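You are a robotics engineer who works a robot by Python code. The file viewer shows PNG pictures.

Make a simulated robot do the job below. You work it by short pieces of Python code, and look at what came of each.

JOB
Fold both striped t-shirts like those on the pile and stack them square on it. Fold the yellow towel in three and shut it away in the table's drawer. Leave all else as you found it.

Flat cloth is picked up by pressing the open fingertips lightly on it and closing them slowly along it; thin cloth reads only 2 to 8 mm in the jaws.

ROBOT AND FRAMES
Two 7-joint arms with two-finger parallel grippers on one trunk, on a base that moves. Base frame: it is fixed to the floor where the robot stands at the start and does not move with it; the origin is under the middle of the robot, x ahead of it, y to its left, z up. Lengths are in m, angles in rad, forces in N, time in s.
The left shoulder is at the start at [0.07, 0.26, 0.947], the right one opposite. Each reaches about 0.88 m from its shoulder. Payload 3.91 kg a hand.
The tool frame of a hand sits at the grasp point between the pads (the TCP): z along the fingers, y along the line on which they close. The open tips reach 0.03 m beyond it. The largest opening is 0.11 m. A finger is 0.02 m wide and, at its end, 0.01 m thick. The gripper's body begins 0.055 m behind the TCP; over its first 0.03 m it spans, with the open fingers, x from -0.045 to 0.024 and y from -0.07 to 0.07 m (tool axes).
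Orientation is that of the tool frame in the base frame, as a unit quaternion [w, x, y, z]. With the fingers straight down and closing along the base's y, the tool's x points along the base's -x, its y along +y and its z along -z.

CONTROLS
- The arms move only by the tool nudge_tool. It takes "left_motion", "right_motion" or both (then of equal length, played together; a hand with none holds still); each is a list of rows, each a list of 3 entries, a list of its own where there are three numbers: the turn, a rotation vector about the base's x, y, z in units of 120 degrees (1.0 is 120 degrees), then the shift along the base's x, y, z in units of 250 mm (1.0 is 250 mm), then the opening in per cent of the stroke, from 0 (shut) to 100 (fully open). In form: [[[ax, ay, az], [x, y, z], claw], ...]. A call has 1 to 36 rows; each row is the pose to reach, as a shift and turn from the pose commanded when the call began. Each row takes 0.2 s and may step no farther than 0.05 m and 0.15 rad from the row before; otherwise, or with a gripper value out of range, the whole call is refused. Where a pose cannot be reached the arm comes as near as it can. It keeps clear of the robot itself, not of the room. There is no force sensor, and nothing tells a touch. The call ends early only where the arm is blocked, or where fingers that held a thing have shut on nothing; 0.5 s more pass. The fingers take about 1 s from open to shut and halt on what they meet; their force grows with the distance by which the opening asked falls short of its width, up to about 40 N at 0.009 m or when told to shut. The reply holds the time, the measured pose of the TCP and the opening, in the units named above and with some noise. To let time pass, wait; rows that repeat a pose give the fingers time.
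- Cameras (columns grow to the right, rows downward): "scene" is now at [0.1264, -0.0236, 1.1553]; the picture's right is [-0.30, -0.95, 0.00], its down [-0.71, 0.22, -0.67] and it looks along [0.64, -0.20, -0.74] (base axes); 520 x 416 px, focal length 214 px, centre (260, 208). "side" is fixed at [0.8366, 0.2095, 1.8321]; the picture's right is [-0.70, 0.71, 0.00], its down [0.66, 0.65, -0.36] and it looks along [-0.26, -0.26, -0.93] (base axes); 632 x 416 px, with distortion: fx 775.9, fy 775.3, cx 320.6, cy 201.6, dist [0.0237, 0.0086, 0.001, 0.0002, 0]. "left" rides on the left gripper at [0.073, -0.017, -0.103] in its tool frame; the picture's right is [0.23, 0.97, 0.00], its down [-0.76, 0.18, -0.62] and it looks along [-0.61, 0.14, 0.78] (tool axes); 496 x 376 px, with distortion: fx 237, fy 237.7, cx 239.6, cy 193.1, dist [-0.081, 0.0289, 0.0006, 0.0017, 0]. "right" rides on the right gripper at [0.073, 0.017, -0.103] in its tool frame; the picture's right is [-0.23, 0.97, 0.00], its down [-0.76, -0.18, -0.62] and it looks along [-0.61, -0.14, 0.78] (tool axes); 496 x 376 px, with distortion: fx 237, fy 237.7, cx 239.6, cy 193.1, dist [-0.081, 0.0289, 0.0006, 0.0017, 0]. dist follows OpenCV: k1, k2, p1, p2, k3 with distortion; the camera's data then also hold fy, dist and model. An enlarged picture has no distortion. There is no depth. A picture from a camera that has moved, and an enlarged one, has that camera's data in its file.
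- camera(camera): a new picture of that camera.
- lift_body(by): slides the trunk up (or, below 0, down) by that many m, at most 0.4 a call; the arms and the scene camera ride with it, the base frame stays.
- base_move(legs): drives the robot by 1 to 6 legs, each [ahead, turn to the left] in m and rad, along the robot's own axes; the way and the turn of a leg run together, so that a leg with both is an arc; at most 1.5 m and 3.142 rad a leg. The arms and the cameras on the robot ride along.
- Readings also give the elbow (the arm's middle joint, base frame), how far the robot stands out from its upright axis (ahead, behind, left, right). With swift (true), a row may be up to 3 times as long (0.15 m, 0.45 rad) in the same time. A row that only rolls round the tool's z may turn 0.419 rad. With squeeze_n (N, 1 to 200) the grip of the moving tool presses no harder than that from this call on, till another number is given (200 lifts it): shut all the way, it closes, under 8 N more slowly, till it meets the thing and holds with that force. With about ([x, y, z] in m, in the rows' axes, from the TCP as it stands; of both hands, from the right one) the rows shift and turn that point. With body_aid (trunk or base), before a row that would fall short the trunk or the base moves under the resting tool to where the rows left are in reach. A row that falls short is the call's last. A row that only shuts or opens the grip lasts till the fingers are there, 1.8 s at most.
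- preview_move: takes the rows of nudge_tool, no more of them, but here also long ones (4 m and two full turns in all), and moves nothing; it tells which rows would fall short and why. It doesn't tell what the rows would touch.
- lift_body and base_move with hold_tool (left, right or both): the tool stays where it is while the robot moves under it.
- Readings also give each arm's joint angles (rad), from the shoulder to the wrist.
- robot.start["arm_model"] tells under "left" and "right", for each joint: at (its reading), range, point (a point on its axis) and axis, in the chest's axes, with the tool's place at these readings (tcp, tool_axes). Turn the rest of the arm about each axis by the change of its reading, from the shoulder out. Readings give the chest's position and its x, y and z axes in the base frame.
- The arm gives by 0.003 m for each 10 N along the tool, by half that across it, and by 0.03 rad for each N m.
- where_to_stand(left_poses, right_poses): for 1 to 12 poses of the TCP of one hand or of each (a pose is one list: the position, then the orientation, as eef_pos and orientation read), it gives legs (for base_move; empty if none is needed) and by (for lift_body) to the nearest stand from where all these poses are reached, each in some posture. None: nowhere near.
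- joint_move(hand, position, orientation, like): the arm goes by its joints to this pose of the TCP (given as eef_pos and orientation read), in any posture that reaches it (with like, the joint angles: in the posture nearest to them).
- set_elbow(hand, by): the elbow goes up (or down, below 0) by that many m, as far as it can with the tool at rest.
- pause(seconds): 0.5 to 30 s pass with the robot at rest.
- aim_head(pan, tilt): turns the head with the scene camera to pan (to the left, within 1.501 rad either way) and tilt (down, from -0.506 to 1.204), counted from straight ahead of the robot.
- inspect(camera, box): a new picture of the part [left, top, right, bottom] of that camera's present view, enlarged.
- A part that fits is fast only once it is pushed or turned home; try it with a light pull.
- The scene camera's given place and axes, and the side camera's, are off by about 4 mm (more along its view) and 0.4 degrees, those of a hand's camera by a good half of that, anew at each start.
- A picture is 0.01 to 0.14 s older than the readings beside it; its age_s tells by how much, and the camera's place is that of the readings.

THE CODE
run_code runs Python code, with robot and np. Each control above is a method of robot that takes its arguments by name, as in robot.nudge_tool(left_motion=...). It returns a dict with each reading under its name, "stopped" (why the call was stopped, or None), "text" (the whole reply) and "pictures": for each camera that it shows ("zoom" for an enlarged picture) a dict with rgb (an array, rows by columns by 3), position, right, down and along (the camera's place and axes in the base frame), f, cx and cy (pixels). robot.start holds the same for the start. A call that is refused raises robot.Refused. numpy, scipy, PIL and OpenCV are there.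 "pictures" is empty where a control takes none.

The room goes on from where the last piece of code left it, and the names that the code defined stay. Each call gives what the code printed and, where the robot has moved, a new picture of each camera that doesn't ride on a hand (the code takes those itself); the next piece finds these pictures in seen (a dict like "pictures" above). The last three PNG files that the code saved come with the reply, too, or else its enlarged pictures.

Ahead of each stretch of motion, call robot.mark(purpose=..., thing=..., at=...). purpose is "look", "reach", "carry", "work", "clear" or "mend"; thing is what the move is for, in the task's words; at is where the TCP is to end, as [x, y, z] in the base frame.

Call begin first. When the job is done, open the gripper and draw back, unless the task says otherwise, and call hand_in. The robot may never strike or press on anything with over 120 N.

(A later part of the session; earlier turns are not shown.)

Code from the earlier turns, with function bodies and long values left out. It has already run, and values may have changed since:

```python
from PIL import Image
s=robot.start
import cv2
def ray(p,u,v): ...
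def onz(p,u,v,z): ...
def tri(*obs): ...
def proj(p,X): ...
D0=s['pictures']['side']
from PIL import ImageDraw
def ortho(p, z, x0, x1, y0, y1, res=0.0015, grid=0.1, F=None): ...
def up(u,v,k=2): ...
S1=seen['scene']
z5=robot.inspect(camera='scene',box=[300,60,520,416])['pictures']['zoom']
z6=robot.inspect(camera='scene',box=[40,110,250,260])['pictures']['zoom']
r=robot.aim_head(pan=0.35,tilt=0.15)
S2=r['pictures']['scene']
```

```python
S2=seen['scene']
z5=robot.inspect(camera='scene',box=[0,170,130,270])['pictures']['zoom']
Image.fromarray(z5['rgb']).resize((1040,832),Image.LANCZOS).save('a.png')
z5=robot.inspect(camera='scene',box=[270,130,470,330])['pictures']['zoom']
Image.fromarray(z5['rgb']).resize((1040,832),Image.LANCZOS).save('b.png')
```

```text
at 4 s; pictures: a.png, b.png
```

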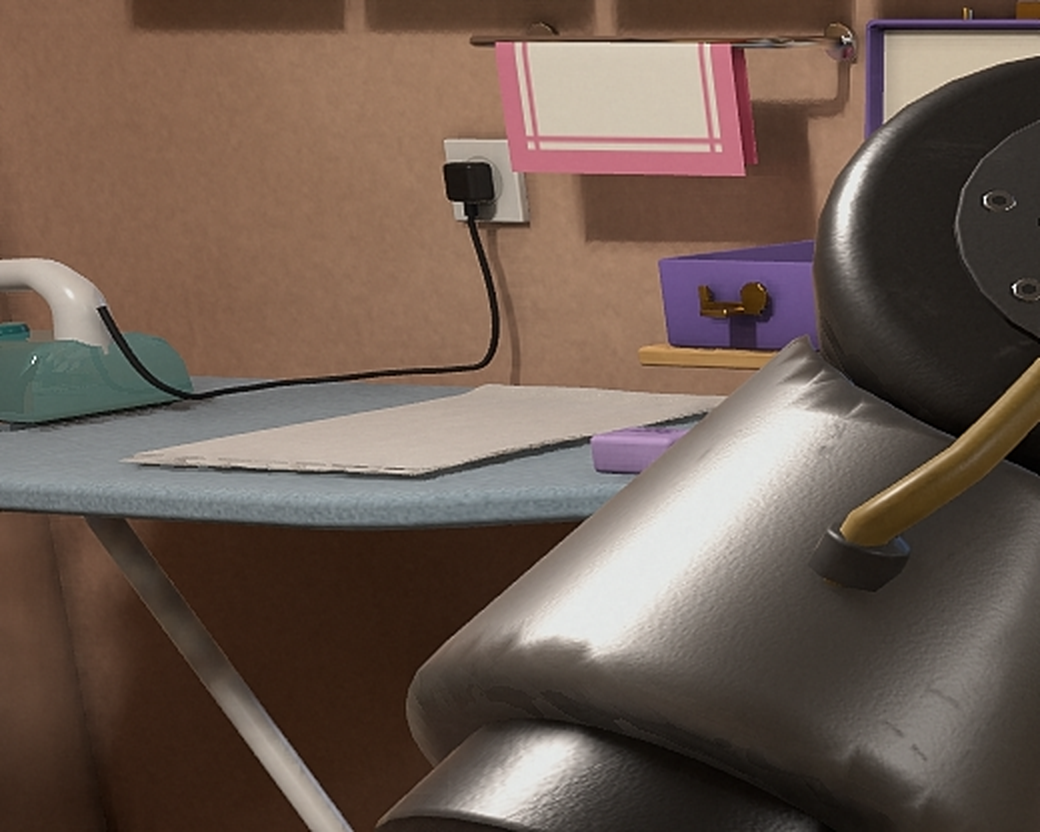

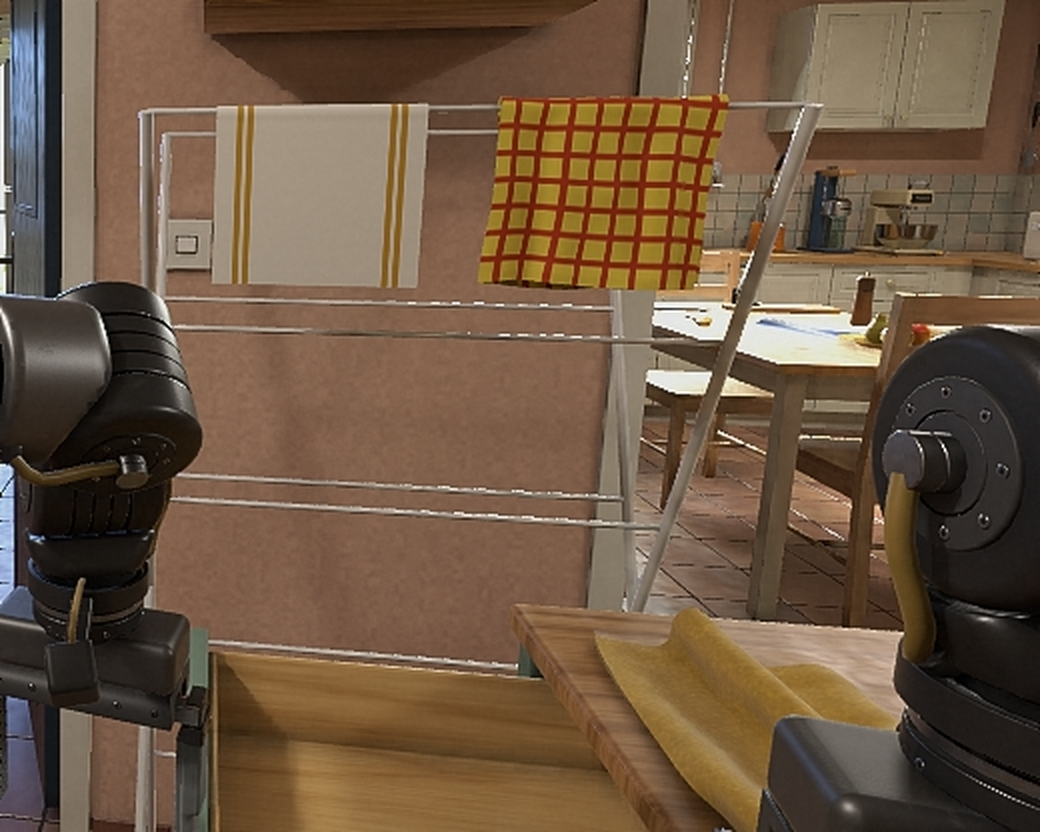

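```python
TH=0.184;C0=np.array([0.476,-0.207]);ZT=0.825
U=np.array([np.cos(TH),np.sin(TH),0]);W=np.array([-np.sin(TH),np.cos(TH),0]);Zv=np.array([0,0,1.])
FT=(C0[0],C0[1],TH)
def T(a,b,h=0): return np.array([C0[0],C0[1],ZT])+a*U+b*W+h*Zv
def Ti(X):
    d=np.asarray(X,float)-np.array([C0[0],C0[1],ZT]);return np.array([d@U,d@W,d[2]])
print(Ti([0,0.004,0]))
robot.mark(purpose='reach',thing='flat striped t-shirt',at=list(T(0.15,-0.66,0.4)))
r=robot.lift_body(by=0.27);print(r['stopped'],r['left_eef_pos'])
r=robot.base_move(legs=[[0.145,-(np.pi/2-TH)],[0.66,0]])
print(r['text'])
r=robot.aim_head(pan=0.75,tilt=0.85)
x,y,h=r['robot x, y, heading'];print(Ti([x,y,0]),h-TH)
```

```text
[-0.4294  0.2945 -0.825 ]
None [0.6061, 0.1839, 1.1379]
time: 14.7
left_eef_pos: [0.5006, -1.3016, 1.139]
left_orientation: [0.0, 0.643, 0.765, 0.0]
left_grip_width: 0.1102
left_joint angles: [2.197, 0.192, -2.224, 1.304, -1.248, 0.723, 2.595]
left_elbow: [0.586, -1.065, 1.422]
right_eef_pos: [0.1508, -1.1885, 1.2267]
right_orientation: [0.0, 0.644, 0.765, 0.0]
right_grip_width: 0.1102
right_joint angles: [2.756, 0.19, -2.395, 1.965, -0.661, 0.894, -3.012]
right_elbow: [-0.051, -1.019, 1.556]
trunk travel left (down, up): [-0.726, 0.214]
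robot x, y, heading: [0.212, -0.7352, -1.402]
stands out: [0.66, 0.28, 0.39, 0.38]
chest position: [0.2157, -0.7363, 1.2164]
chest axes: [[0.1704, -0.9854, 0.0007], [0.9854, 0.1704, 0.0001], [-0.0002, 0.0006, 1.0]]
head pan, tilt: [0.349, 0.15]
[-0.3562 -0.471  -0.825 ] -1.5859999999999999
at 16 s; pictures: scene, side
```

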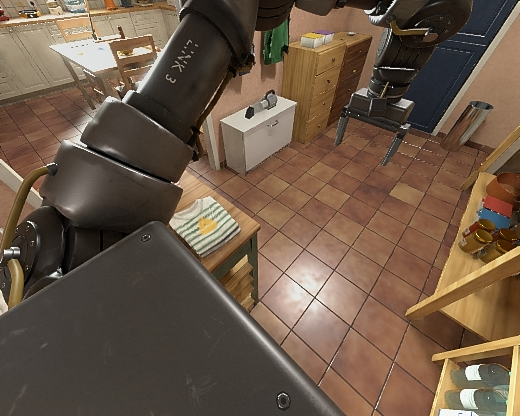

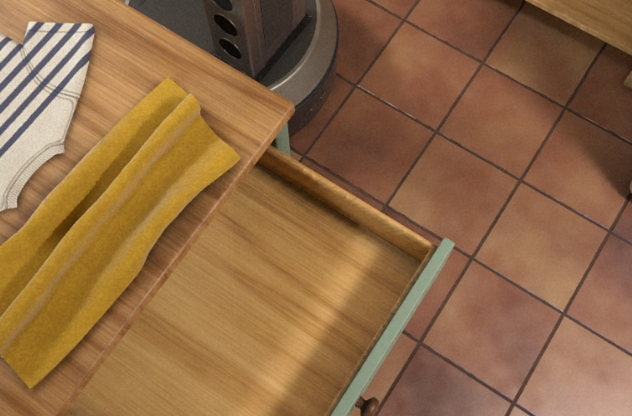

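```python
r=robot.base_move(legs=[[0.085,1.586]])
print(r['stopped'])
r=robot.aim_head(pan=0.0,tilt=0.85)
print(r['text'])
x,y,h=r['robot x, y, heading'];print(Ti([x,y,0]),h-TH)
```

```text
None
time: 22.0
left_eef_pos: [0.8379, -0.4844, 1.1387]
left_orientation: [0.0, -0.097, 0.995, 0.0]
left_grip_width: 0.1102
left_joint angles: [2.197, 0.194, -2.222, 1.306, -1.25, 0.721, 2.595]
left_elbow: [0.599, -0.404, 1.422]
right_eef_pos: [0.7322, -0.8365, 1.2261]
right_orientation: [-0.001, -0.096, 0.995, -0.001]
right_grip_width: 0.1102
right_joint angles: [2.756, 0.19, -2.395, 1.967, -0.661, 0.894, -3.011]
right_elbow: [0.566, -1.042, 1.556]
trunk travel left (down, up): [-0.726, 0.214]
robot x, y, heading: [0.2784, -0.7796, 0.195]
stands out: [0.66, 0.28, 0.39, 0.38]
chest position: [0.279, -0.7809, 1.2164]
chest axes: [[0.9816, 0.1907, -0.0002], [-0.1907, 0.9816, -0.0001], [0.0002, 0.0001, 1.0]]
head pan, tilt: [0.002, 0.852]
[-0.299  -0.5268 -0.825 ] 0.01100000000000001
at 22 s; pictures: scene, side
```

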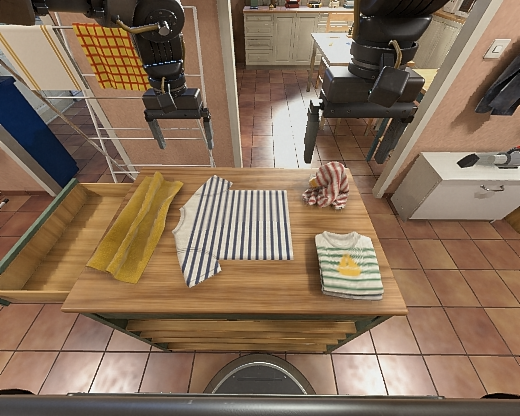

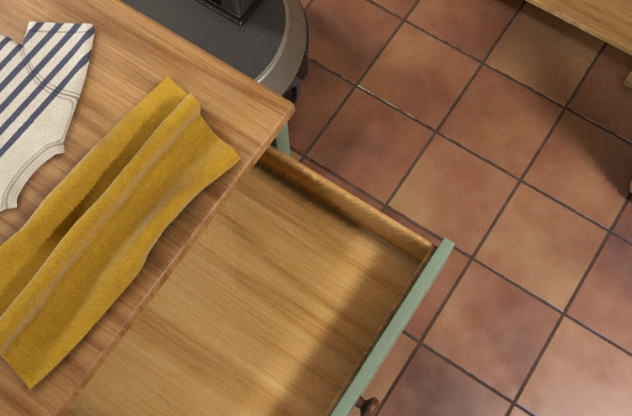

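```python
def zoom(box,cam='scene'): return robot.inspect(camera=cam,box=[int(b) for b in box])['pictures']['zoom']
def save(p,n,k=2): Image.fromarray(p['rgb']).resize((int(p['rgb'].shape[1]*k),int(p['rgb'].shape[0]*k)),Image.LANCZOS).save(n)
def tiles(a0=-0.05,a1=0.68,b0=-1.0,b1=0.05,h=0,tw=130,th=104):
    p=robot.camera(camera='scene')['pictures']['scene']
    A,B=np.meshgrid(np.linspace(a0,a1,25),np.linspace(b0,b1,25))
    P=np.array([T(a,b,h) for a,b in zip(A.ravel(),B.ravel())]);u,v=proj(p,P)
    ok=(u>=0)&(u<520)&(v>=0)&(v<416);u=u[ok];v=v[ok]
    u0,u1,v0,v1=u.min()-4,u.max()+4,v.min()-4,v.max()+4
    nu=int(np.ceil((u1-u0-6)/(tw-6)));nv=int(np.ceil((v1-v0-6)/(th-6)))
    out=[p]
    for x in np.linspace(u0,u1-tw,nu):
        for y in np.linspace(v0,v1-th,nv):
            x=int(np.clip(x,0,520-tw));y=int(np.clip(y,0,416-th))
            out.append(zoom([x,y,x+tw,y+th]))
    return out
def tmap(ps,h=0,a0=-0.05,a1=0.68,b0=-1.0,b1=0.05,res=0.001,grid=0.1,marks=()):
    if isinstance(ps,dict): ps=[ps]
    A,B=np.meshgrid(np.arange(a1,a0,-res),np.arange(b1,b0,-res),indexing='ij')
    P=T(0,0,h)+A[...,None]*U+B[...,None]*W
    im=np.zeros(A.shape+(3,),np.uint8)
    for p in ps:
        u,v=proj(p,P);H,Wd=p['rgb'].shape[:2]
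        ok=(u>=1)&(u<Wd-2)&(v>=1)&(v<H-2)
        if 'dist' in p:
            D=P-p['position'];ok&=(D@p['along'])/np.linalg.norm(D,axis=-1)>0.5
        w=cv2.remap(np.ascontiguousarray(p['rgb']),u.astype(np.float32),v.astype(np.float32),cv2.INTER_CUBIC)
        im[ok]=w[ok]
    I=Image.fromarray(im);d=ImageDraw.Draw(I,'RGBA')
    if grid:
        for x in np.arange(np.ceil(a0/grid)*grid,a1,grid):
            r=(a1-x)/res;d.line([0,r,I.width,r],fill=(0,255,255,70));d.text((2,r),'%.2f'%x,fill=(255,255,255,255))
        for y in np.arange(np.ceil(b0/grid)*grid,b1,grid):
            c=(b1-y)/res;d.line([c,0,c,I.height],fill=(0,255,255,70));d.text((c+2,2),'%.2f'%y,fill=(255,255,255,255))
    for m in marks:
        r=(a1-m[0])/res;c=(b1-m[1])/res;d.ellipse([c-3,r-3,c+3,r+3],outline=(255,0,255,255))
    return I
tl0=tiles();tmap(tl0).save('a.png')
zh=zoom([290,150,370,214]);save(zh,'b.png')
zp=zoom([300,222,404,305]);save(zp,'c.png')
```

```text
at 22 s; pictures: a.png, b.png, c.png
```

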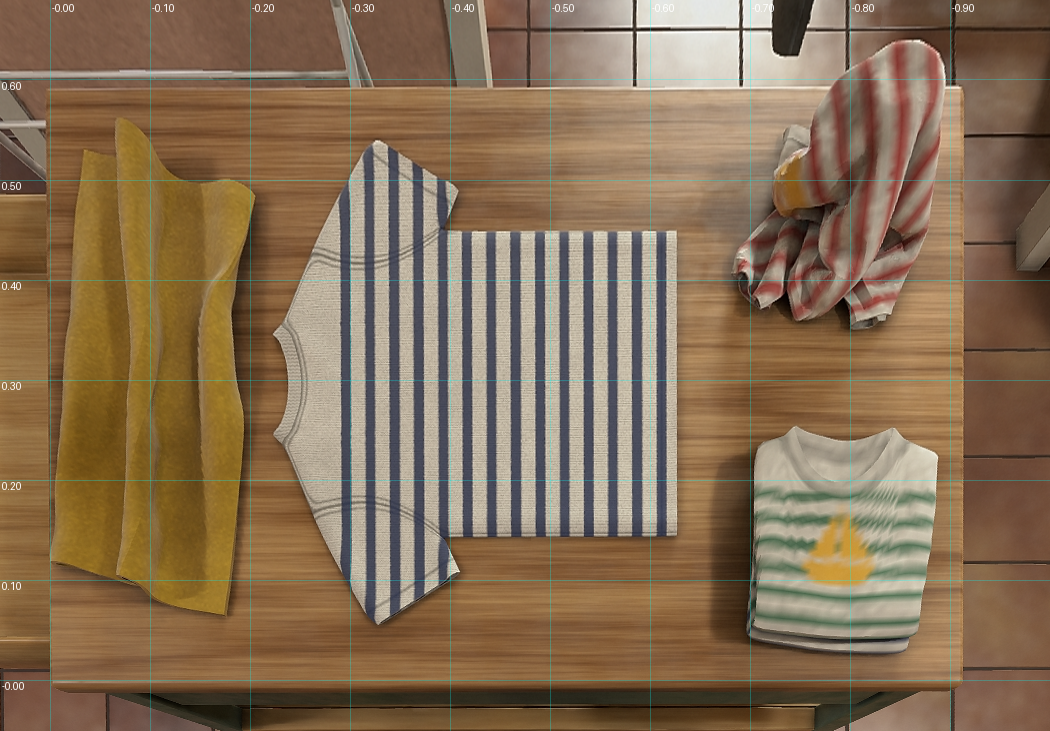

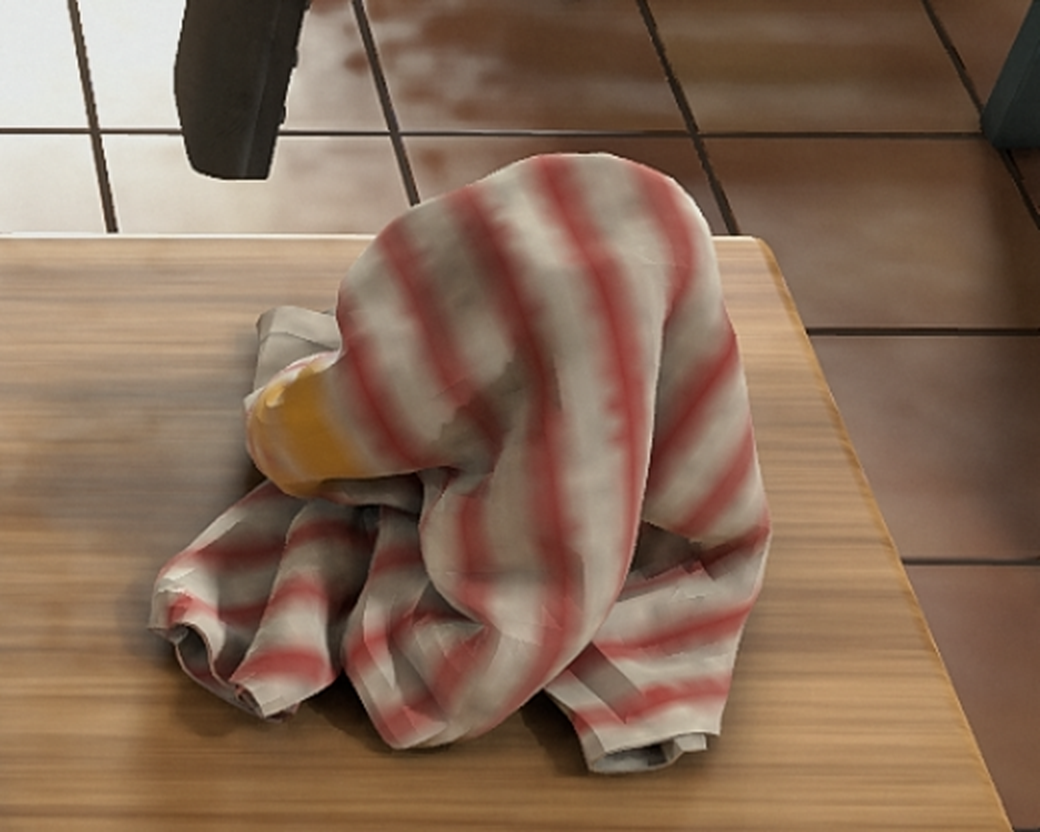

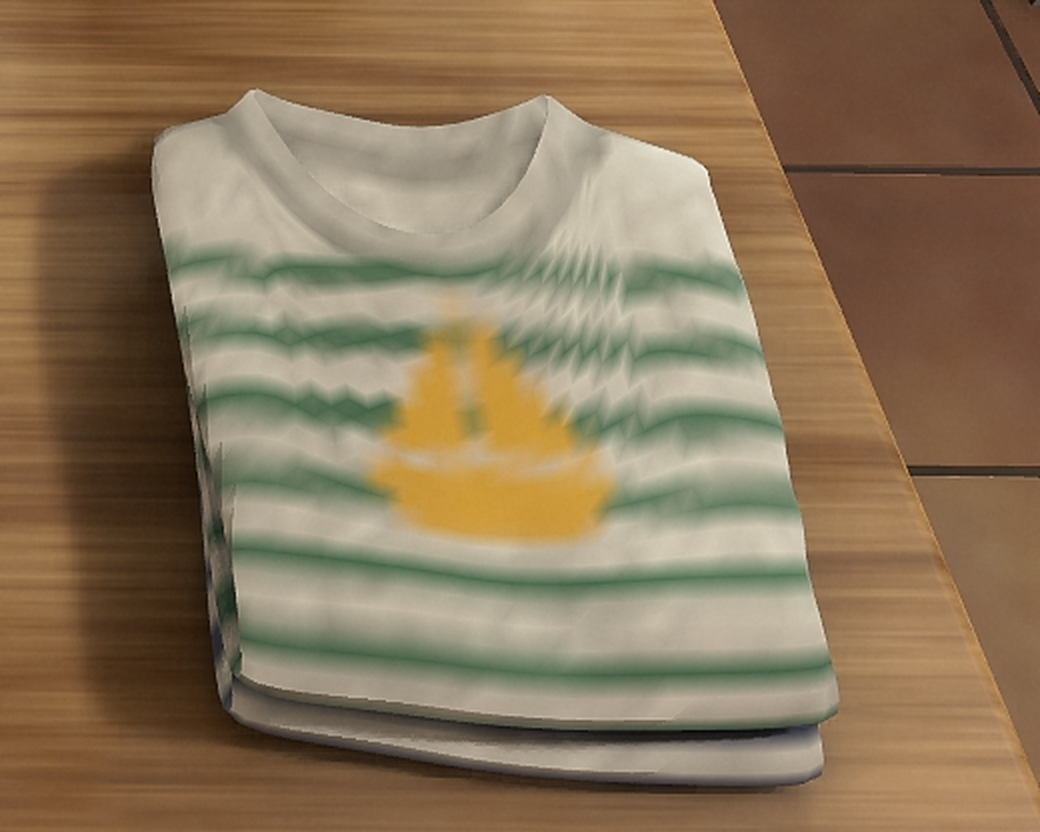

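```python
from scipy.spatial.transform import Rotation as Rot, Slerp
from scipy.interpolate import PchipInterpolator, CubicSpline
RD=Rot.from_matrix(np.diag([-1.,1,-1]))
def ori(yaw=0,tilt=0,az=0):
    # degrees, table frame. yaw 0: closes along b, camera toward robot. fingers lean toward azimuth az (0 = +a, 90 = +b)
    azr=np.radians(az)+TH;ax=np.array([np.sin(azr),-np.cos(azr),0])
    return Rot.from_rotvec(ax*np.radians(tilt))*Rot.from_euler('z',np.radians(yaw)+TH)*RD
def q2R(q): return Rot.from_quat([q[1],q[2],q[3],q[0]])
def R2q(R): q=R.as_quat();return [float(q[3]),float(q[0]),float(q[1]),float(q[2])]
cmd={};last={}
def sync(r,hands=('left','right')):
    for h in hands:
        cl=cmd[h][2] if h in cmd else 100.
        cmd[h]=[np.array(r[h+'_eef_pos'],float),q2R(r[h+'_orientation']),cl]
def tip(p,R): return p+R.apply([0,0,0.03])
def WP(a,b,h,R,claw):
    # fingertip centre at table coords
    return [T(a,b,h)-R.apply([0,0,0.03]),R,float(claw)]
def mm(w): return w/110.*100
def rows_of(h,poses):
    p0,R0,_=cmd[h]
    return [[list(map(float,(R*R0.inv()).as_rotvec()/np.radians(120))),list(map(float,(p-p0)/0.25)),float(np.clip(c,0,100))] for p,R,c in poses]
def interp(start,wps,ns,smooth=True):
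    K=[start]+list(wps);t=np.concatenate([[0],np.cumsum(ns)]);tt=np.arange(1,t[-1]+1)
    tips=np.array([tip(k[0],k[1]) for k in K])
    P=PchipInterpolator(t,tips)(tt) if (smooth and len(K)>2) else np.stack([np.interp(tt,t,tips[:,i]) for i in range(3)],1)
    Rs=Slerp(t,Rot.concatenate([k[1] for k in K]))(tt);Cc=np.interp(tt,t,[k[2] for k in K])
    return [[P[i]-Rs[i].apply([0,0,0.03]),Rs[i],Cc[i]] for i in range(len(tt))]
def plan(left=None,right=None,v=0.035,w=0.12,nmin=None,smooth=True):
    H={k:x for k,x in (('left',left),('right',right)) if x is not None}
    n=len(next(iter(H.values())));ns=[]
    vs=v if isinstance(v,(list,tuple)) else [v]*n
    for i in range(n):
        m=1 if nmin is None else (nmin[i] if isinstance(nmin,(list,tuple)) else nmin)
        for h,wp in H.items():
            a=cmd[h] if i==0 else wp[i-1];b=wp[i]
            m=max(m,int(np.ceil(np.linalg.norm(a[0]-b[0])/vs[i]-1e-6)),int(np.ceil((b[1]*a[1].inv()).magnitude()/w-1e-6)))
        ns.append(m)
    for it in range(30):
        out={h:interp(cmd[h],wp,ns,smooth) for h,wp in H.items()};bad=set();t=np.cumsum(ns)
        for h,ps in out.items():
            prev=cmd[h]
            for j,p in enumerate(ps):
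                if np.linalg.norm(p[0]-prev[0])>0.048 or (p[1]*prev[1].inv()).magnitude()>0.146: bad.add(int(np.searchsorted(t,j+1)))
                prev=p
        if not bad: break
        for i in bad: ns[i]+=1
    return out
def state(r):
    o=''
    for h in ('left','right'):
        R=q2R(r[h+'_orientation']);p=np.array(r[h+'_eef_pos'])
        o+='%s tip %s err %s ang %.3f grip %.4f q %s\n'%(h[0],Ti(tip(p,R)),np.round((Ti(p)-Ti(cmd[h][0]))*1000,1),(R*cmd[h][1].inv()).magnitude(),r[h+'_grip_width'],np.round(r[h+'_joint angles'],2))
    return o+'t %.1f chest z %.3f stopped %s'%(r['time'],r['chest position'][2],r['stopped'])
def run(out,quiet=False,**kw):
    global last
    N=len(next(iter(out.values())));k=int(np.ceil(N/36));cuts=np.linspace(0,N,k+1).astype(int)
    for i,j in zip(cuts[:-1],cuts[1:]):
        r=robot.nudge_tool(**{h+'_motion':rows_of(h,ps[i:j]) for h,ps in out.items()},**kw);last=r
        for h,ps in out.items(): cmd[h]=list(ps[j-1])
        if r['stopped']:
            print('STOPPED',r['text']);print(state(r));sync(r,out.keys());raise RuntimeError('stopped')
    if not quiet: print(state(r))
    return r
def go(left=None,right=None,v=0.035,w=0.12,nmin=None,smooth=True,quiet=False,**kw):
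    return run(plan(left,right,v,w,nmin,smooth),quiet,**kw)
def pv(left=None,right=None):
    r=robot.preview_move(**{h+'_motion':rows_of(h,x) for h,x in (('left',left),('right',right)) if x is not None});print(r['text']);return r
def mark(purpose,thing,wp): robot.mark(purpose=purpose,thing=thing,at=[float(x) for x in wp[0]])
sync(r);last=r;print(state(r))
for t in (20,30,40):
    print(t);pv(left=[WP(0.3,-0.345,0.1,ori(0,t),50),WP(0.505,-0.345,0.0,ori(0,t),50),WP(0.26,-0.345,0.0,ori(0,40),50)],right=[WP(0.3,-0.6,0.1,ori(0,t),50),WP(0.435,-0.6,0,ori(0,t),50),WP(0.33,-0.6,0,ori(0,40),50)])
print('near');pv(left=[WP(0.09,-0.345,0.0,ori(0,20),50),WP(0.2,-0.345,0.12,ori(0,0),50),WP(0.335,-0.345,0.0,ori(0,-20),50)],right=[WP(0.16,-0.6,0,ori(0,20),50),WP(0.21,-0.6,0.05,ori(0,0),50),WP(0.265,-0.6,0,ori(0,-20),50)])
```

```text
l tip [ 0.305  -0.3389  0.2837] err [0. 0. 0.] ang 0.000 grip 0.1102 q [ 2.2   0.19 -2.22  1.31 -1.25  0.72  2.6 ]
r tip [ 0.1366 -0.6658  0.3711] err [0. 0. 0.] ang 0.000 grip 0.1102 q [ 2.76  0.19 -2.4   1.97 -0.66  0.89 -3.01]
t 22.0 chest z 1.216 stopped None
20
left hand would fall short: row 2 (row 2: joint 3 at its end (1 is at the shoulder); short by 0.016 m and 0.0 rad; another posture of the arm reaches the last pose; with body_aid the robot looks for a place from which the rows are in reach)
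right hand would fall short: row 2, 3 (row 2: joint 3, 7 at its end (1 is at the shoulder); short by 0.141 m and 0.0 rad; another posture of the arm reaches the last pose; with body_aid the robot looks for a place from which the rows are in reach)
30
right hand would fall short: row 2, 3 (row 2: joint 3, 7 at its end (1 is at the shoulder); short by 0.103 m and 0.017 rad; another posture of the arm reaches the last pose; with body_aid the robot looks for a place from which the rows are in reach)
40
right hand would fall short: row 2, 3 (row 2: joint 3, 7 at its end (1 is at the shoulder); short by 0.077 m and 0.0 rad; another posture of the arm reaches the last pose; with body_aid the robot looks for a place from which the rows are in reach)
near
left hand would fall short: row 1, 2, 3 (row 1: joint 5, 7 at its end (1 is at the shoulder); short by 0.217 m and 0.209 rad; another posture of the arm reaches the last pose; with body_aid the robot looks for a place from which the rows are in reach)
right hand would fall short: row 3 (row 3: joint 3, 7 at its end (1 is at the shoulder); short by 0.064 m and 0.262 rad; another posture of the arm reaches the last pose; with body_aid the robot looks for a place from which the rows are in reach)
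at 22 s; pictures: scene, side
```

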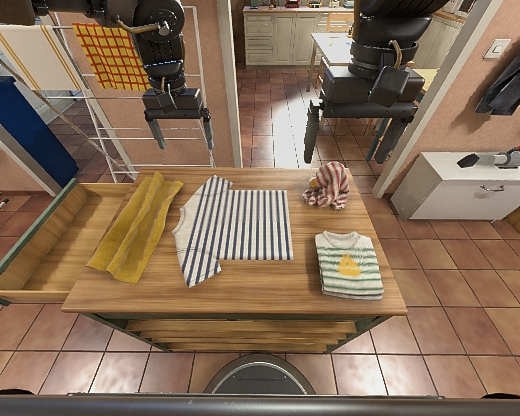

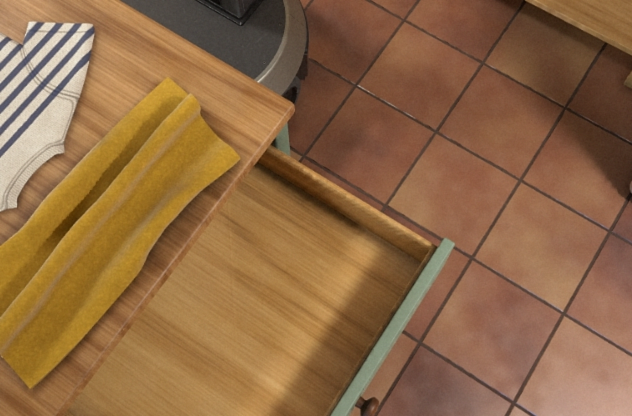

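```python
from scipy.optimize import least_squares
AM=s['arm_model']
def rod(a,t):
    K=np.array([[0,-a[2],a[1]],[a[2],0,-a[0]],[-a[1],a[0],0]]);return np.eye(3)+np.sin(t)*K+(1-np.cos(t))*K@K
MD={h:dict(at=np.array(m['at']),pt=np.array(m['point']),ax=np.array(m['axis'])/np.linalg.norm(m['axis'],axis=1)[:,None],tcp=np.array(m['tcp']),R=Rot.from_matrix(np.array(m['tool_axes']).T).as_matrix(),lo=np.array(m['range'])[:,0],hi=np.array(m['range'])[:,1]) for h,m in AM.items()}
def chest(r=None,dz=0):
    r=r or last;return np.array(r['chest position'])+[0,0,dz],Rot.from_matrix(np.array(r['chest axes']).T).as_matrix()
def fk(h,q,ch):
    m=MD[h];R=ch[1].copy();t=ch[0].copy();P=[];A=[]
    for i in range(7):
        P.append(R@m['pt'][i]+t);A.append(R@m['ax'][i])
        Q=rod(m['ax'][i],q[i]-m['at'][i]);t=t+R@(m['pt'][i]-Q@m['pt'][i]);R=R@Q
    return R@m['tcp']+t,R@m['R'],np.array(P),np.array(A)
def ik(h,p,R,q0,ch,it=60,center=0.0):
    m=MD[h];q=np.array(q0,float);Rm=R.as_matrix();mid=(m['lo']+m['hi'])/2;half=(m['hi']-m['lo'])/2
    for k in range(it):
        x,Rx,P,A=fk(h,q,ch);e=np.concatenate([p-x,0.3*Rot.from_matrix(Rm@Rx.T).as_rotvec()])
        if np.linalg.norm(e)<2e-4 and (center==0 or k>25): break
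        J=np.vstack([np.cross(A,x-P).T,0.3*A.T]);free=np.ones(7)
        for _ in range(3):
            Jf=J*free;Ji=Jf.T@np.linalg.inv(Jf@Jf.T+1e-4*np.eye(6));dq=Ji@e
            if center and k<25: dq+=free*((np.eye(7)-Ji@Jf)@(-center*((q-mid)/half)**5/half))
            hit=((q>=m['hi']-1e-6)&(dq>0))|((q<=m['lo']+1e-6)&(dq<0))
            if not hit.any(): break
            free[hit]=0
        q=np.clip(q+dq*min(1,0.3/max(1e-9,np.abs(dq).max())),m['lo'],m['hi'])
    return q,np.linalg.norm(e)
def margin(h,q): m=MD[h];return np.minimum(q-m['lo'],m['hi']-q)
def sols(h,wp,ch,n=25,seed=0):
    m=MD[h];rg=np.random.default_rng(seed);out=[]
    for i in range(n):
        q,e=ik(h,wp[0],wp[1],rg.uniform(m['lo'],m['hi']),ch,it=90,center=0.3)
        if e<1e-3 and all(np.abs(q-o).max()>0.5 for o in out): out.append(q)
    return sorted(out,key=lambda q:-margin(h,q).min())
ch=chest()
for h in ('left','right'):
    x,Rx,P,A=fk(h,last[h+'_joint angles'],ch);print(x-cmd[h][0],(Rot.from_matrix(Rx)*cmd[h][1].inv()).magnitude())
for dz in (0,-0.12):
  ch=chest(dz=dz)
  for h,b,al in (('left',-0.345,[(0.505,30),(0.3,0),(0.09,20)]),('right',-0.6,[(0.435,25),(0.25,0),(0.16,20)])):
    for a,t in al:
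        for yaw in (0,180):
            for q in sols(h,WP(a,b,0,ori(yaw,t),50),ch,12):
                print(dz,h,a,t,yaw,np.round(q,2),'m %.2f'%margin(h,q).min(),'elbow',np.round(Ti(fk(h,q,ch)[2][3]),2))
```

```text
[-0.0003 -0.      0.0002] 0.0028964080181337797
[-0.0003 -0.0002  0.0002] 0.001143847688185804
0 left 0.505 30 0 [ 1.44 -0.33  2.03  0.59  0.68  0.11 -2.05] m 0.07 elbow [ 0.13 -0.36  0.33]
0 left 0.505 30 0 [ 1.24 -0.33  1.02  0.44  0.86 -0.44 -1.29] m 0.07 elbow [ 0.12 -0.36  0.29]
0 left 0.505 30 180 [ 1.2   0.1  -0.93  0.5  -0.8  -0.7  -1.78] m 0.46 elbow [ 0.13 -0.25  0.27]
0 left 0.505 30 180 [ 0.98  0.03 -0.36  0.71 -0.41 -1.1  -2.47] m 0.43 elbow [ 0.1  -0.26  0.2 ]
0 left 0.505 30 180 [ 1.37  0.05 -1.68  0.45 -0.85 -0.17 -1.21] m 0.41 elbow [ 0.14 -0.27  0.31]
0 left 0.505 30 180 [ 1.49 -0.31  2.26  0.65  0.57  0.19  0.9 ] m 0.09 elbow [ 0.13 -0.36  0.34]
0 left 0.3 0 180 [ 1.57  0.27 -1.97  1.25 -1.19  0.12 -0.57] m 0.28 elbow [ 0.14 -0.19  0.38]
0 left 0.09 20 0 [ 1.74  0.12 -2.44  2.4  -1.01 -0.75 -2.59] m 0.11 elbow [ 0.15 -0.24  0.43]
0 left 0.09 20 180 [ 1.65  0.21 -2.28  2.4  -1.22 -0.74  0.57] m 0.11 elbow [ 0.14 -0.21  0.4 ]
0 left 0.09 20 180 [ 0.57  0.6  -1.38  2.4   0.9  -1.99 -2.6 ] m 0.01 elbow [-0.05 -0.08  0.12]
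0 right 0.435 25 0 [ 0.82 -0.3  -0.27  0.93  0.73 -1.32 -0.34] m 0.10 elbow [ 0.06 -0.67  0.17]
0 right 0.435 25 180 [ 1.46 -0.   -1.88  0.82 -0.98 -0.21 -0.72] m 0.40 elbow [ 0.15 -0.75  0.34]
0 right 0.435 25 180 [ 1.22  0.03 -1.16  0.75 -1.1  -0.74 -1.21] m 0.37 elbow [ 0.13 -0.77  0.27]
0 right 0.435 25 180 [ 0.91 -0.05 -0.45  0.94 -0.7  -1.33 -2.02] m 0.35 elbow [ 0.09 -0.75  0.18]
0 right 0.25 0 180 [ 1.6   0.1  -2.01  1.4  -1.14  0.1  -0.24] m 0.33 elbow [ 0.15 -0.79  0.39]
0 right 0.16 20 0 [ 1.59  0.08 -2.04  2.03 -1.27 -0.51 -2.76] m 0.20 elbow [ 0.15 -0.79  0.38]
0 right 0.16 20 180 [ 1.72 -0.01 -2.24  2.04 -1.05 -0.47  0.43] m 0.33 elbow [ 0.15 -0.76  0.43]
0 right 0.16 20 180 [ 0.45  0.19 -0.99  2.07  0.47 -2.01 -2.58] m 0.00 elbow [-0.05 -0.83  0.06]
0 right 0.16 20 180 [ 0.18 -0.14 -0.39  2.07 -0.47 -2.01 -2.34] m 0.00 elbow [-0.13 -0.72  0.03]
-0.12 left 0.505 30 0 [ 1.29 -0.37  0.6   0.64  1.13 -0.84 -1.26] m 0.03 elbow [ 0.12 -0.39  0.2 ]
-0.12 left 0.505 30 0 [ 1.7  -0.4   2.11  0.83  0.81  0.14 -2.17] m 0.00 elbow [ 0.13 -0.39  0.3 ]
-0.12 left 0.505 30 180 [ 1.62  0.14 -1.82  0.72 -1.01 -0.09 -0.96] m 0.45 elbow [ 0.15 -0.24  0.28]
-0.12 left 0.505 30 180 [ 1.07  0.01 -0.17  0.9  -0.64 -1.4  -2.37] m 0.41 elbow [ 0.12 -0.27  0.12]
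-0.12 left 0.505 30 180 [ 1.4   0.14 -1.    0.62 -1.14 -0.69 -1.46] m 0.33 elbow [ 0.14 -0.24  0.22]
-0.12 left 0.505 30 180 [ 1.75 -0.38  2.29  0.88  0.7   0.21  0.84] m 0.02 elbow [ 0.13 -0.38  0.32]
-0.12 left 0.3 0 180 [ 1.87  0.27 -2.11  1.41 -1.17  0.36 -0.45] m 0.30 elbow [ 0.13 -0.19  0.37]
-0.12 right 0.435 25 0 [ 1.   -0.24 -0.5   1.01  1.06 -1.66 -0.51] m 0.17 elbow [ 0.09 -0.68  0.1 ]
-0.12 right 0.435 25 180 [ 1.02 -0.17 -0.11  1.02 -1.05 -1.67 -1.91] m 0.23 elbow [ 0.11 -0.72  0.1 ]
-0.12 right 0.435 25 180 [ 0.91 -0.17 -0.29  1.2  -0.12 -1.71 -2.68] m 0.23 elbow [ 0.08 -0.71  0.07]
-0.12 right 0.435 25 180 [ 1.54  0.05 -1.48  0.88 -1.31 -0.39 -0.8 ] m 0.15 elbow [ 0.15 -0.77  0.26]
-0.12 right 0.25 0 0 [ 2.13 -0.08 -2.55  1.63 -0.52  0.51 -3.  ] m 0.00 elbow [ 0.1  -0.74  0.45]
-0.12 right 0.25 0 180 [ 1.89  0.11 -2.05  1.54 -1.13  0.33 -0.13] m 0.33 elbow [ 0.14 -0.8   0.38]
-0.12 right 0.16 20 0 [ 1.92  0.09 -1.97  2.19 -1.25 -0.23 -2.64] m 0.22 elbow [ 0.13 -0.79  0.39]
-0.12 right 0.16 20 0 [ 2.33 -0.26 -2.56  2.21 -0.44 -0.18 -2.58] m 0.01 elbow [ 0.05 -0.67  0.5 ]
-0.12 right 0.16 20 180 [ 2.08 -0.   -2.19  2.2  -0.97 -0.2   0.52] m 0.31 elbow [ 0.11 -0.76  0.44]
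at 22 s; pictures: none, as the robot has not moved
```

```python
L=[WP(0.2,-0.335,0.19,ori(-90,6),65),WP(0.085,-0.34,0.05,ori(-180,15),mm(36))]
Rr=[WP(0.17,-0.65,0.22,ori(-90,6),65),WP(0.155,-0.598,0.05,ori(-180,15),mm(36))]
r=pv(L,Rr)
if 'fall short' not in r['text']:
    mark('reach','flat striped t-shirt',L[-1])
    r=go(L,Rr,w=0.145)
    HL=robot.camera(camera='left')['pictures']['left'];HR=robot.camera(camera='right')['pictures']['right']
    save(HL,'a.png');save(HR,'b.png')
```

```text
left hand would fall short: row 2 (row 2: joint 5, 7 at its end (1 is at the shoulder); short by 0.127 m and 3.229 rad; another posture of the arm reaches the last pose; with body_aid the robot looks for a place from which the rows are in reach)
right hand would fall short: row 2 (row 2: joint 3, 7 at its end (1 is at the shoulder); short by 0.11 m and 2.897 rad; another posture of the arm reaches the last pose; with body_aid the robot looks for a place from which the rows are in reach)
at 22 s; pictures: scene, side
```

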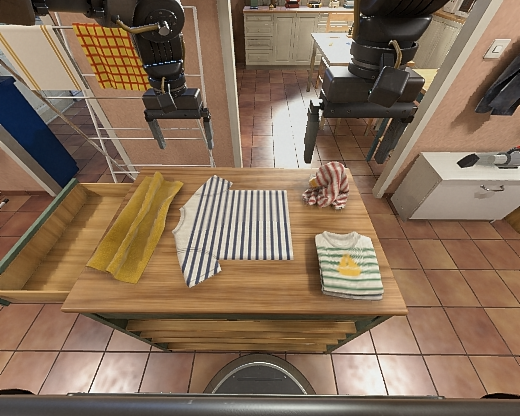

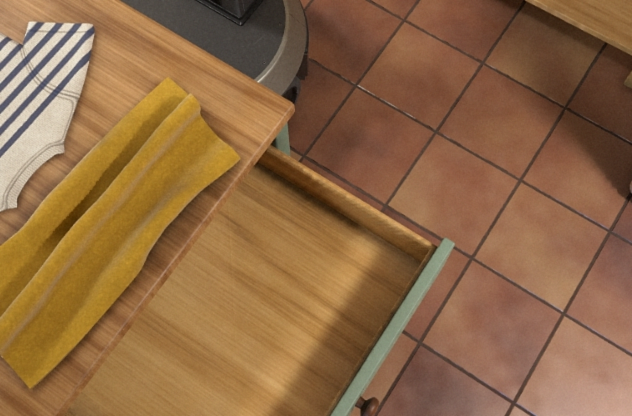

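```python
def rows_of(h,poses):
    p0,R0,_=cmd[h];out=[];prev=np.zeros(3)
    for p,R,c in poses:
        rv=(R*R0.inv()).as_rotvec();n=np.linalg.norm(rv)
        if n>1e-6:
            alt=rv*(n-2*np.pi)/n
            if np.linalg.norm(alt-prev)<np.linalg.norm(rv-prev): rv=alt
        prev=rv
        out.append([list(map(float,rv/np.radians(120))),list(map(float,(p-p0)/0.25)),float(np.clip(c,0,100))])
    return out
def pvp(out):
    N=len(next(iter(out.values())));idx=np.unique(np.linspace(0,N-1,min(N,36)).astype(int))
    r=robot.preview_move(**{h+'_motion':rows_of(h,[ps[i] for i in idx]) for h,ps in out.items()})
    ok='fall short' not in r['text']
    if not ok: print(N,r['text'])
    return ok
o=plan(L,Rr,w=0.135)
if pvp(o):
    mark('reach','flat striped t-shirt',L[-1])
    r=run(o)
    HL=robot.camera(camera='left')['pictures']['left'];HR=robot.camera(camera='right')['pictures']['right']
    save(HL,'a.png');save(HR,'b.png')
```

```text
l tip [ 0.0849 -0.3403  0.0498] err [-0.2 -0.2 -0.2] ang 0.008 grip 0.0360 q [ 1.86  0.25 -2.28  2.47 -1.06 -0.52  0.49]
r tip [ 0.1548 -0.5981  0.0499] err [-0.2 -0.  -0.1] ang 0.003 grip 0.0360 q [ 1.88  0.01 -2.2   2.09 -0.99 -0.26  0.42]
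t 27.3 chest z 1.216 stopped None
at 27 s; pictures: scene, side, a.png, b.png
```

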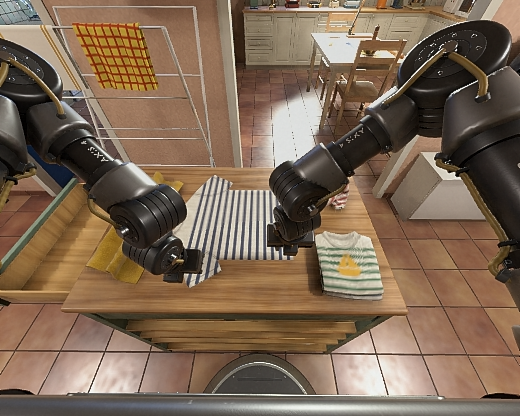

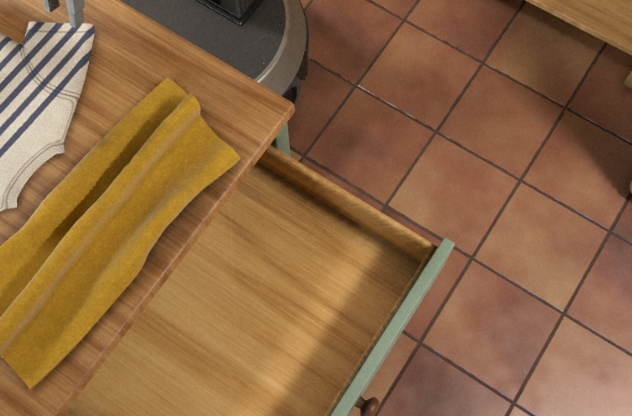

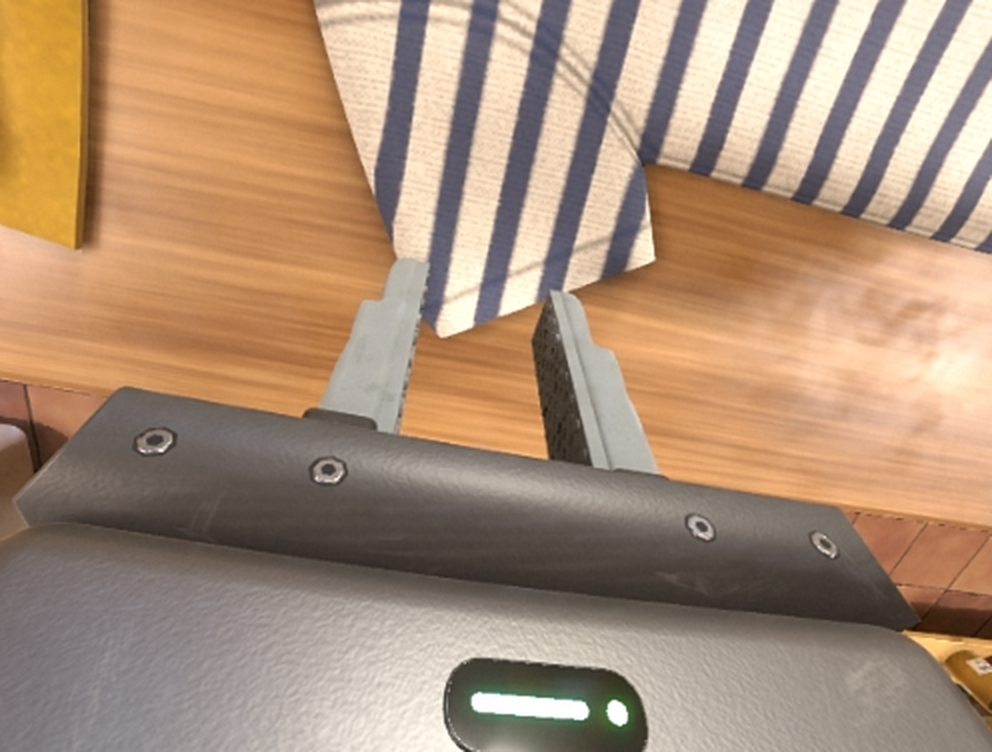

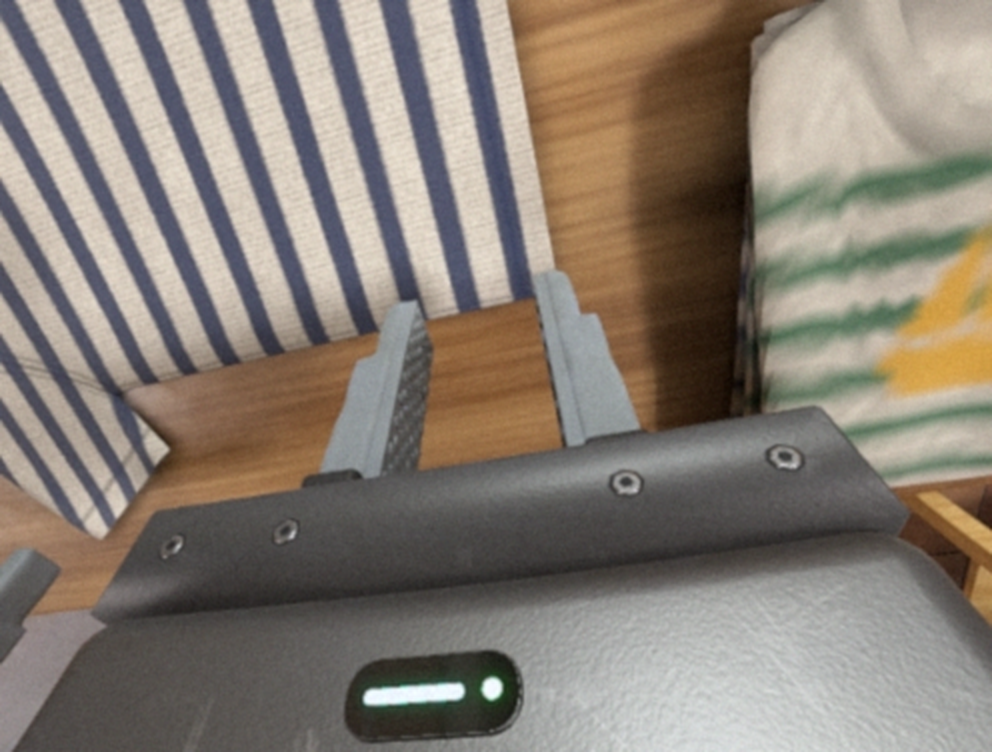

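```python
def trt(*o):
    X,e=tri(*o);return Ti(X),np.round(np.array(e)*1000,1)
print(trt((HL,*up(442,337)),(HR,*up(102,538))))
print(trt((HL,*up(655,260)),(HR,*up(170,453))))
print(trt((HL,*up(645,162)),(HR,*up(122,391))))
for nm,p,uv in (('tip',HL,(442,337)),('under',HL,(655,260)),('pit',HL,(645,162)),('towel',HL,(78,248))): print(nm,Ti(onz(p,*up(*uv),ZT+0.002)))
zl=zoom([170,100,350,200],'left');save(zl,'c.png')
A=np.hstack([np.array(tmap(p,0.002,0,0.3,-0.75,-0.25,0.001,0.05)) for p in (HL,HR)]);B=np.hstack([np.array(tmap(p,0.002,0,0.3,-0.75,-0.25,0.001,0.05)) for p in (tl0,D0)])
Image.fromarray(np.vstack([A,B])).save('a.png')
Image.fromarray(np.vstack([np.hstack([np.array(tmap(p,h,0,0.28,-0.92,-0.65,0.0007,0.05)) for h in (0.035,0.045,0.055)]) for p in (HR,tl0)])).save('b.png')
```

```text
(array([ 0.0544, -0.3327, -0.0068]), array([1.2, 1.2]))
(array([ 0.1065, -0.4157, -0.0013]), array([2.9, 2.9]))
(array([ 0.143 , -0.4004, -0.0076]), array([2.8, 2.8]))
tip [ 0.0585 -0.332   0.002 ]
under [ 0.1095 -0.4132  0.002 ]
pit [ 0.1446 -0.3961  0.002 ]
towel [ 0.0675 -0.1806  0.002 ]
at 27 s; pictures: c.png, a.png, b.png
```

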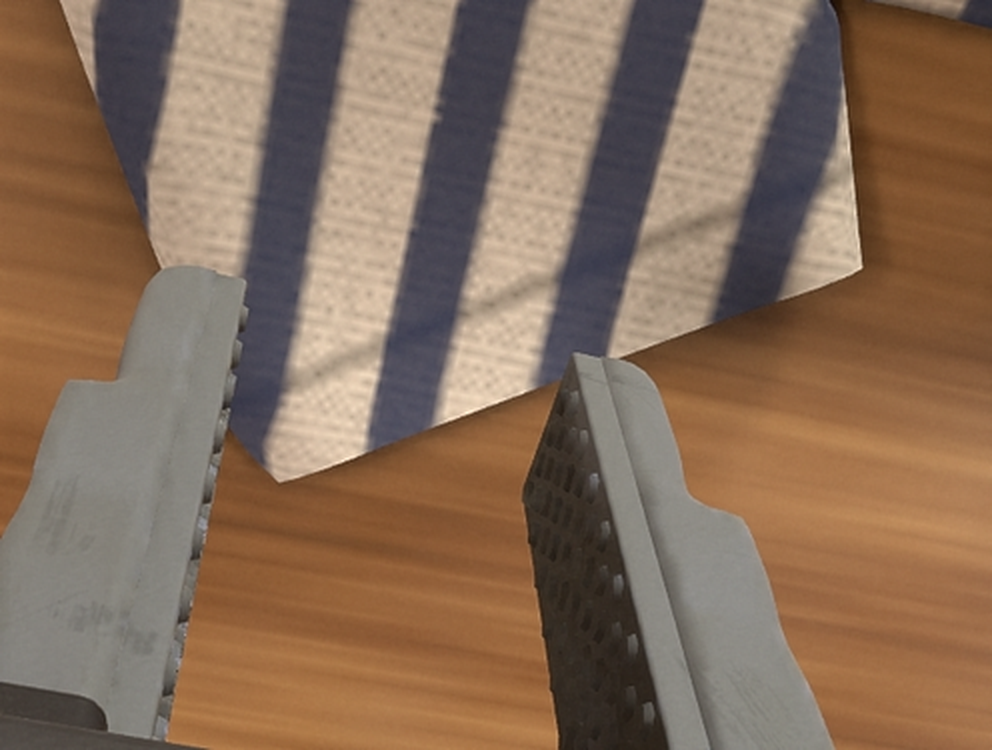

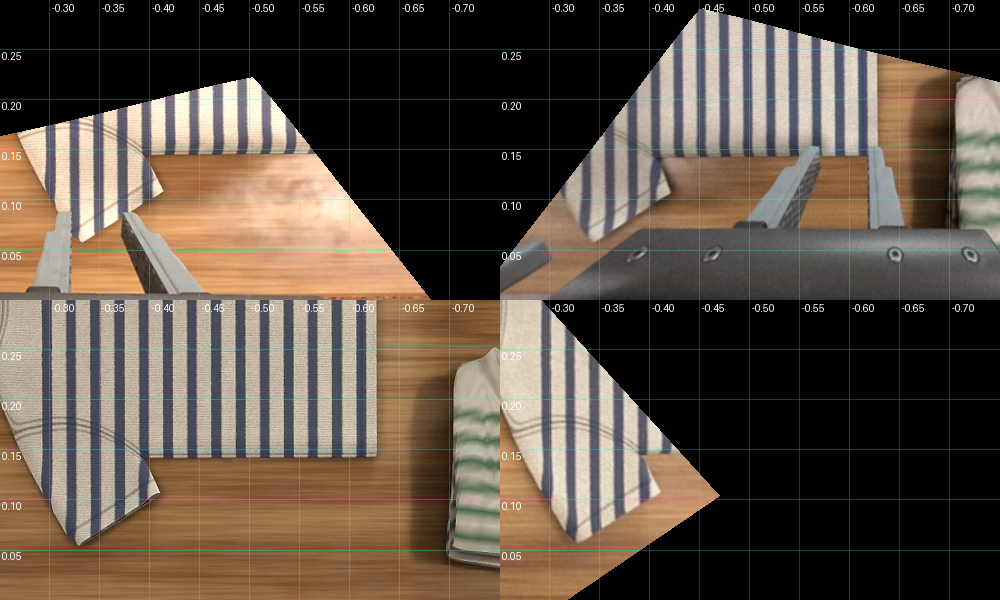

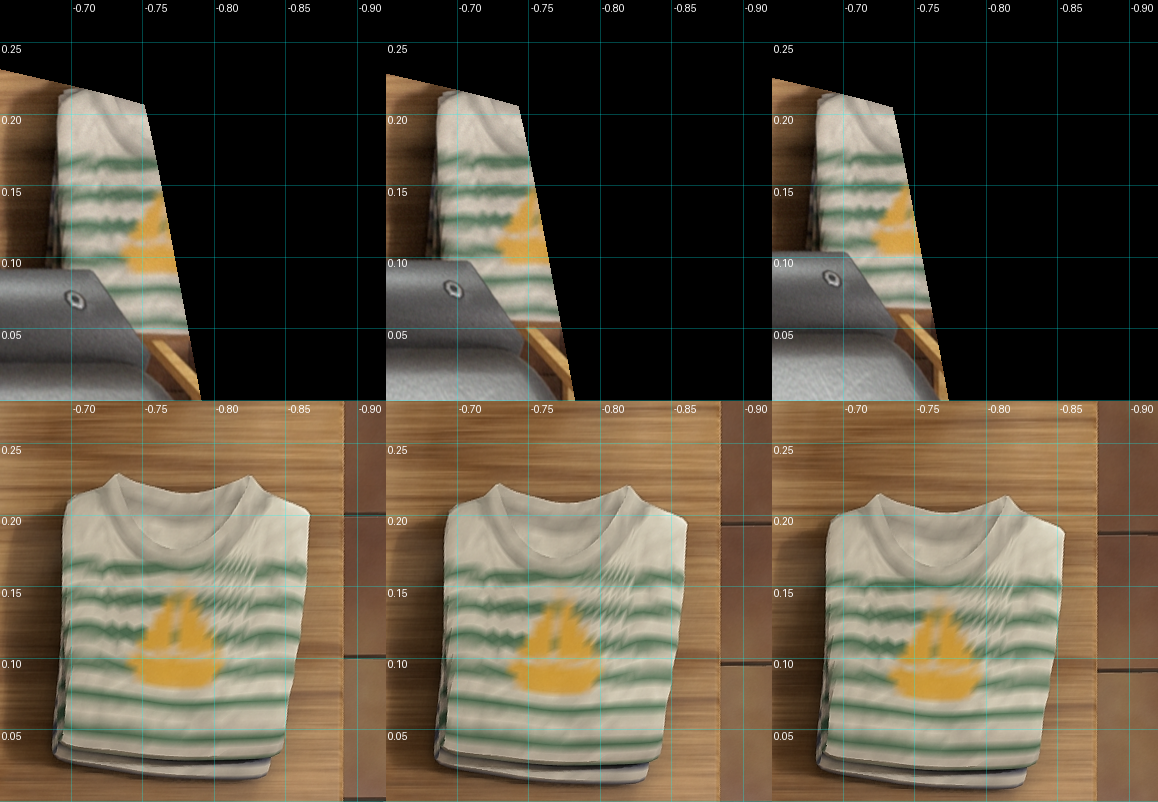

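```python
O15=ori(180,15)
L=[WP(0.088,-0.343,0.0,O15,mm(36))];Rr=[WP(0.157,-0.600,0.0,O15,mm(36))]
mark('reach','flat striped t-shirt',L[-1])
r=go(L,Rr,v=0.015)
```

```text
l tip [ 0.0878 -0.3427  0.0003] err [-0.3  0.3  0.3] ang 0.005 grip 0.0360 q [ 1.66  0.3  -2.22  2.37 -1.16 -0.61  0.41]
r tip [ 0.157  -0.6007  0.0001] err [ 0.  -0.5  0.1] ang 0.004 grip 0.0360 q [ 1.73  0.03 -2.22  2.01 -1.01 -0.35  0.35]
t 28.6 chest z 1.216 stopped None
at 29 s; pictures: scene, side
```

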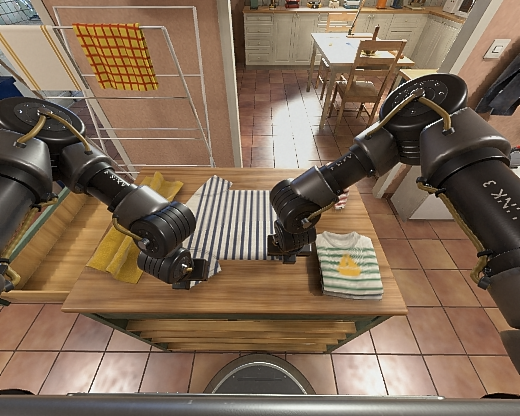

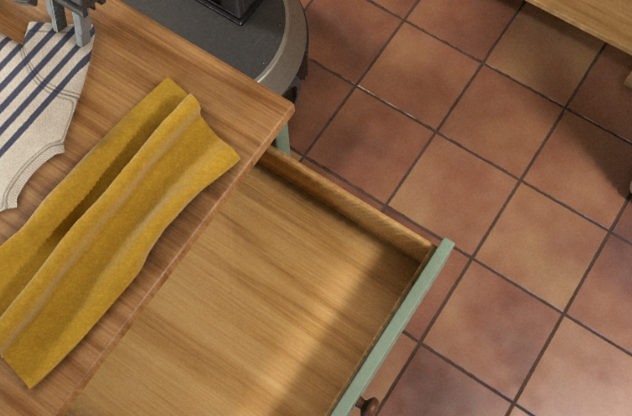

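```python
def hands(n='a.png',box=(150,70,350,220)):
    zs=[zoom(box,c) for c in ('left','right')]
    Image.fromarray(np.hstack([z['rgb'] for z in zs])).resize((1488,564),Image.LANCZOS).save(n);return zs
zs0=hands('a.png')
L=[WP(0.088,-0.343,-0.003,O15,mm(36))];Rr=[WP(0.157,-0.600,-0.003,O15,mm(36))]
r=go(L,Rr,v=0.015)
zs1=hands('b.png')
save(zoom([20,0,130,80],'side'),'c.png',1.5)
```

```text
l tip [ 0.0879 -0.3429 -0.0002] err [-0.3  0.2  2.7] ang 0.008 grip 0.0360 q [ 1.65  0.3  -2.22  2.37 -1.16 -0.62  0.41]
r tip [ 0.1569 -0.6001 -0.0011] err [-0.2  0.   1.9] ang 0.005 grip 0.0360 q [ 1.72  0.03 -2.22  2.   -1.01 -0.36  0.35]
t 29.3 chest z 1.217 stopped None
at 29 s; pictures: scene, side, a.png, b.png, c.png
```

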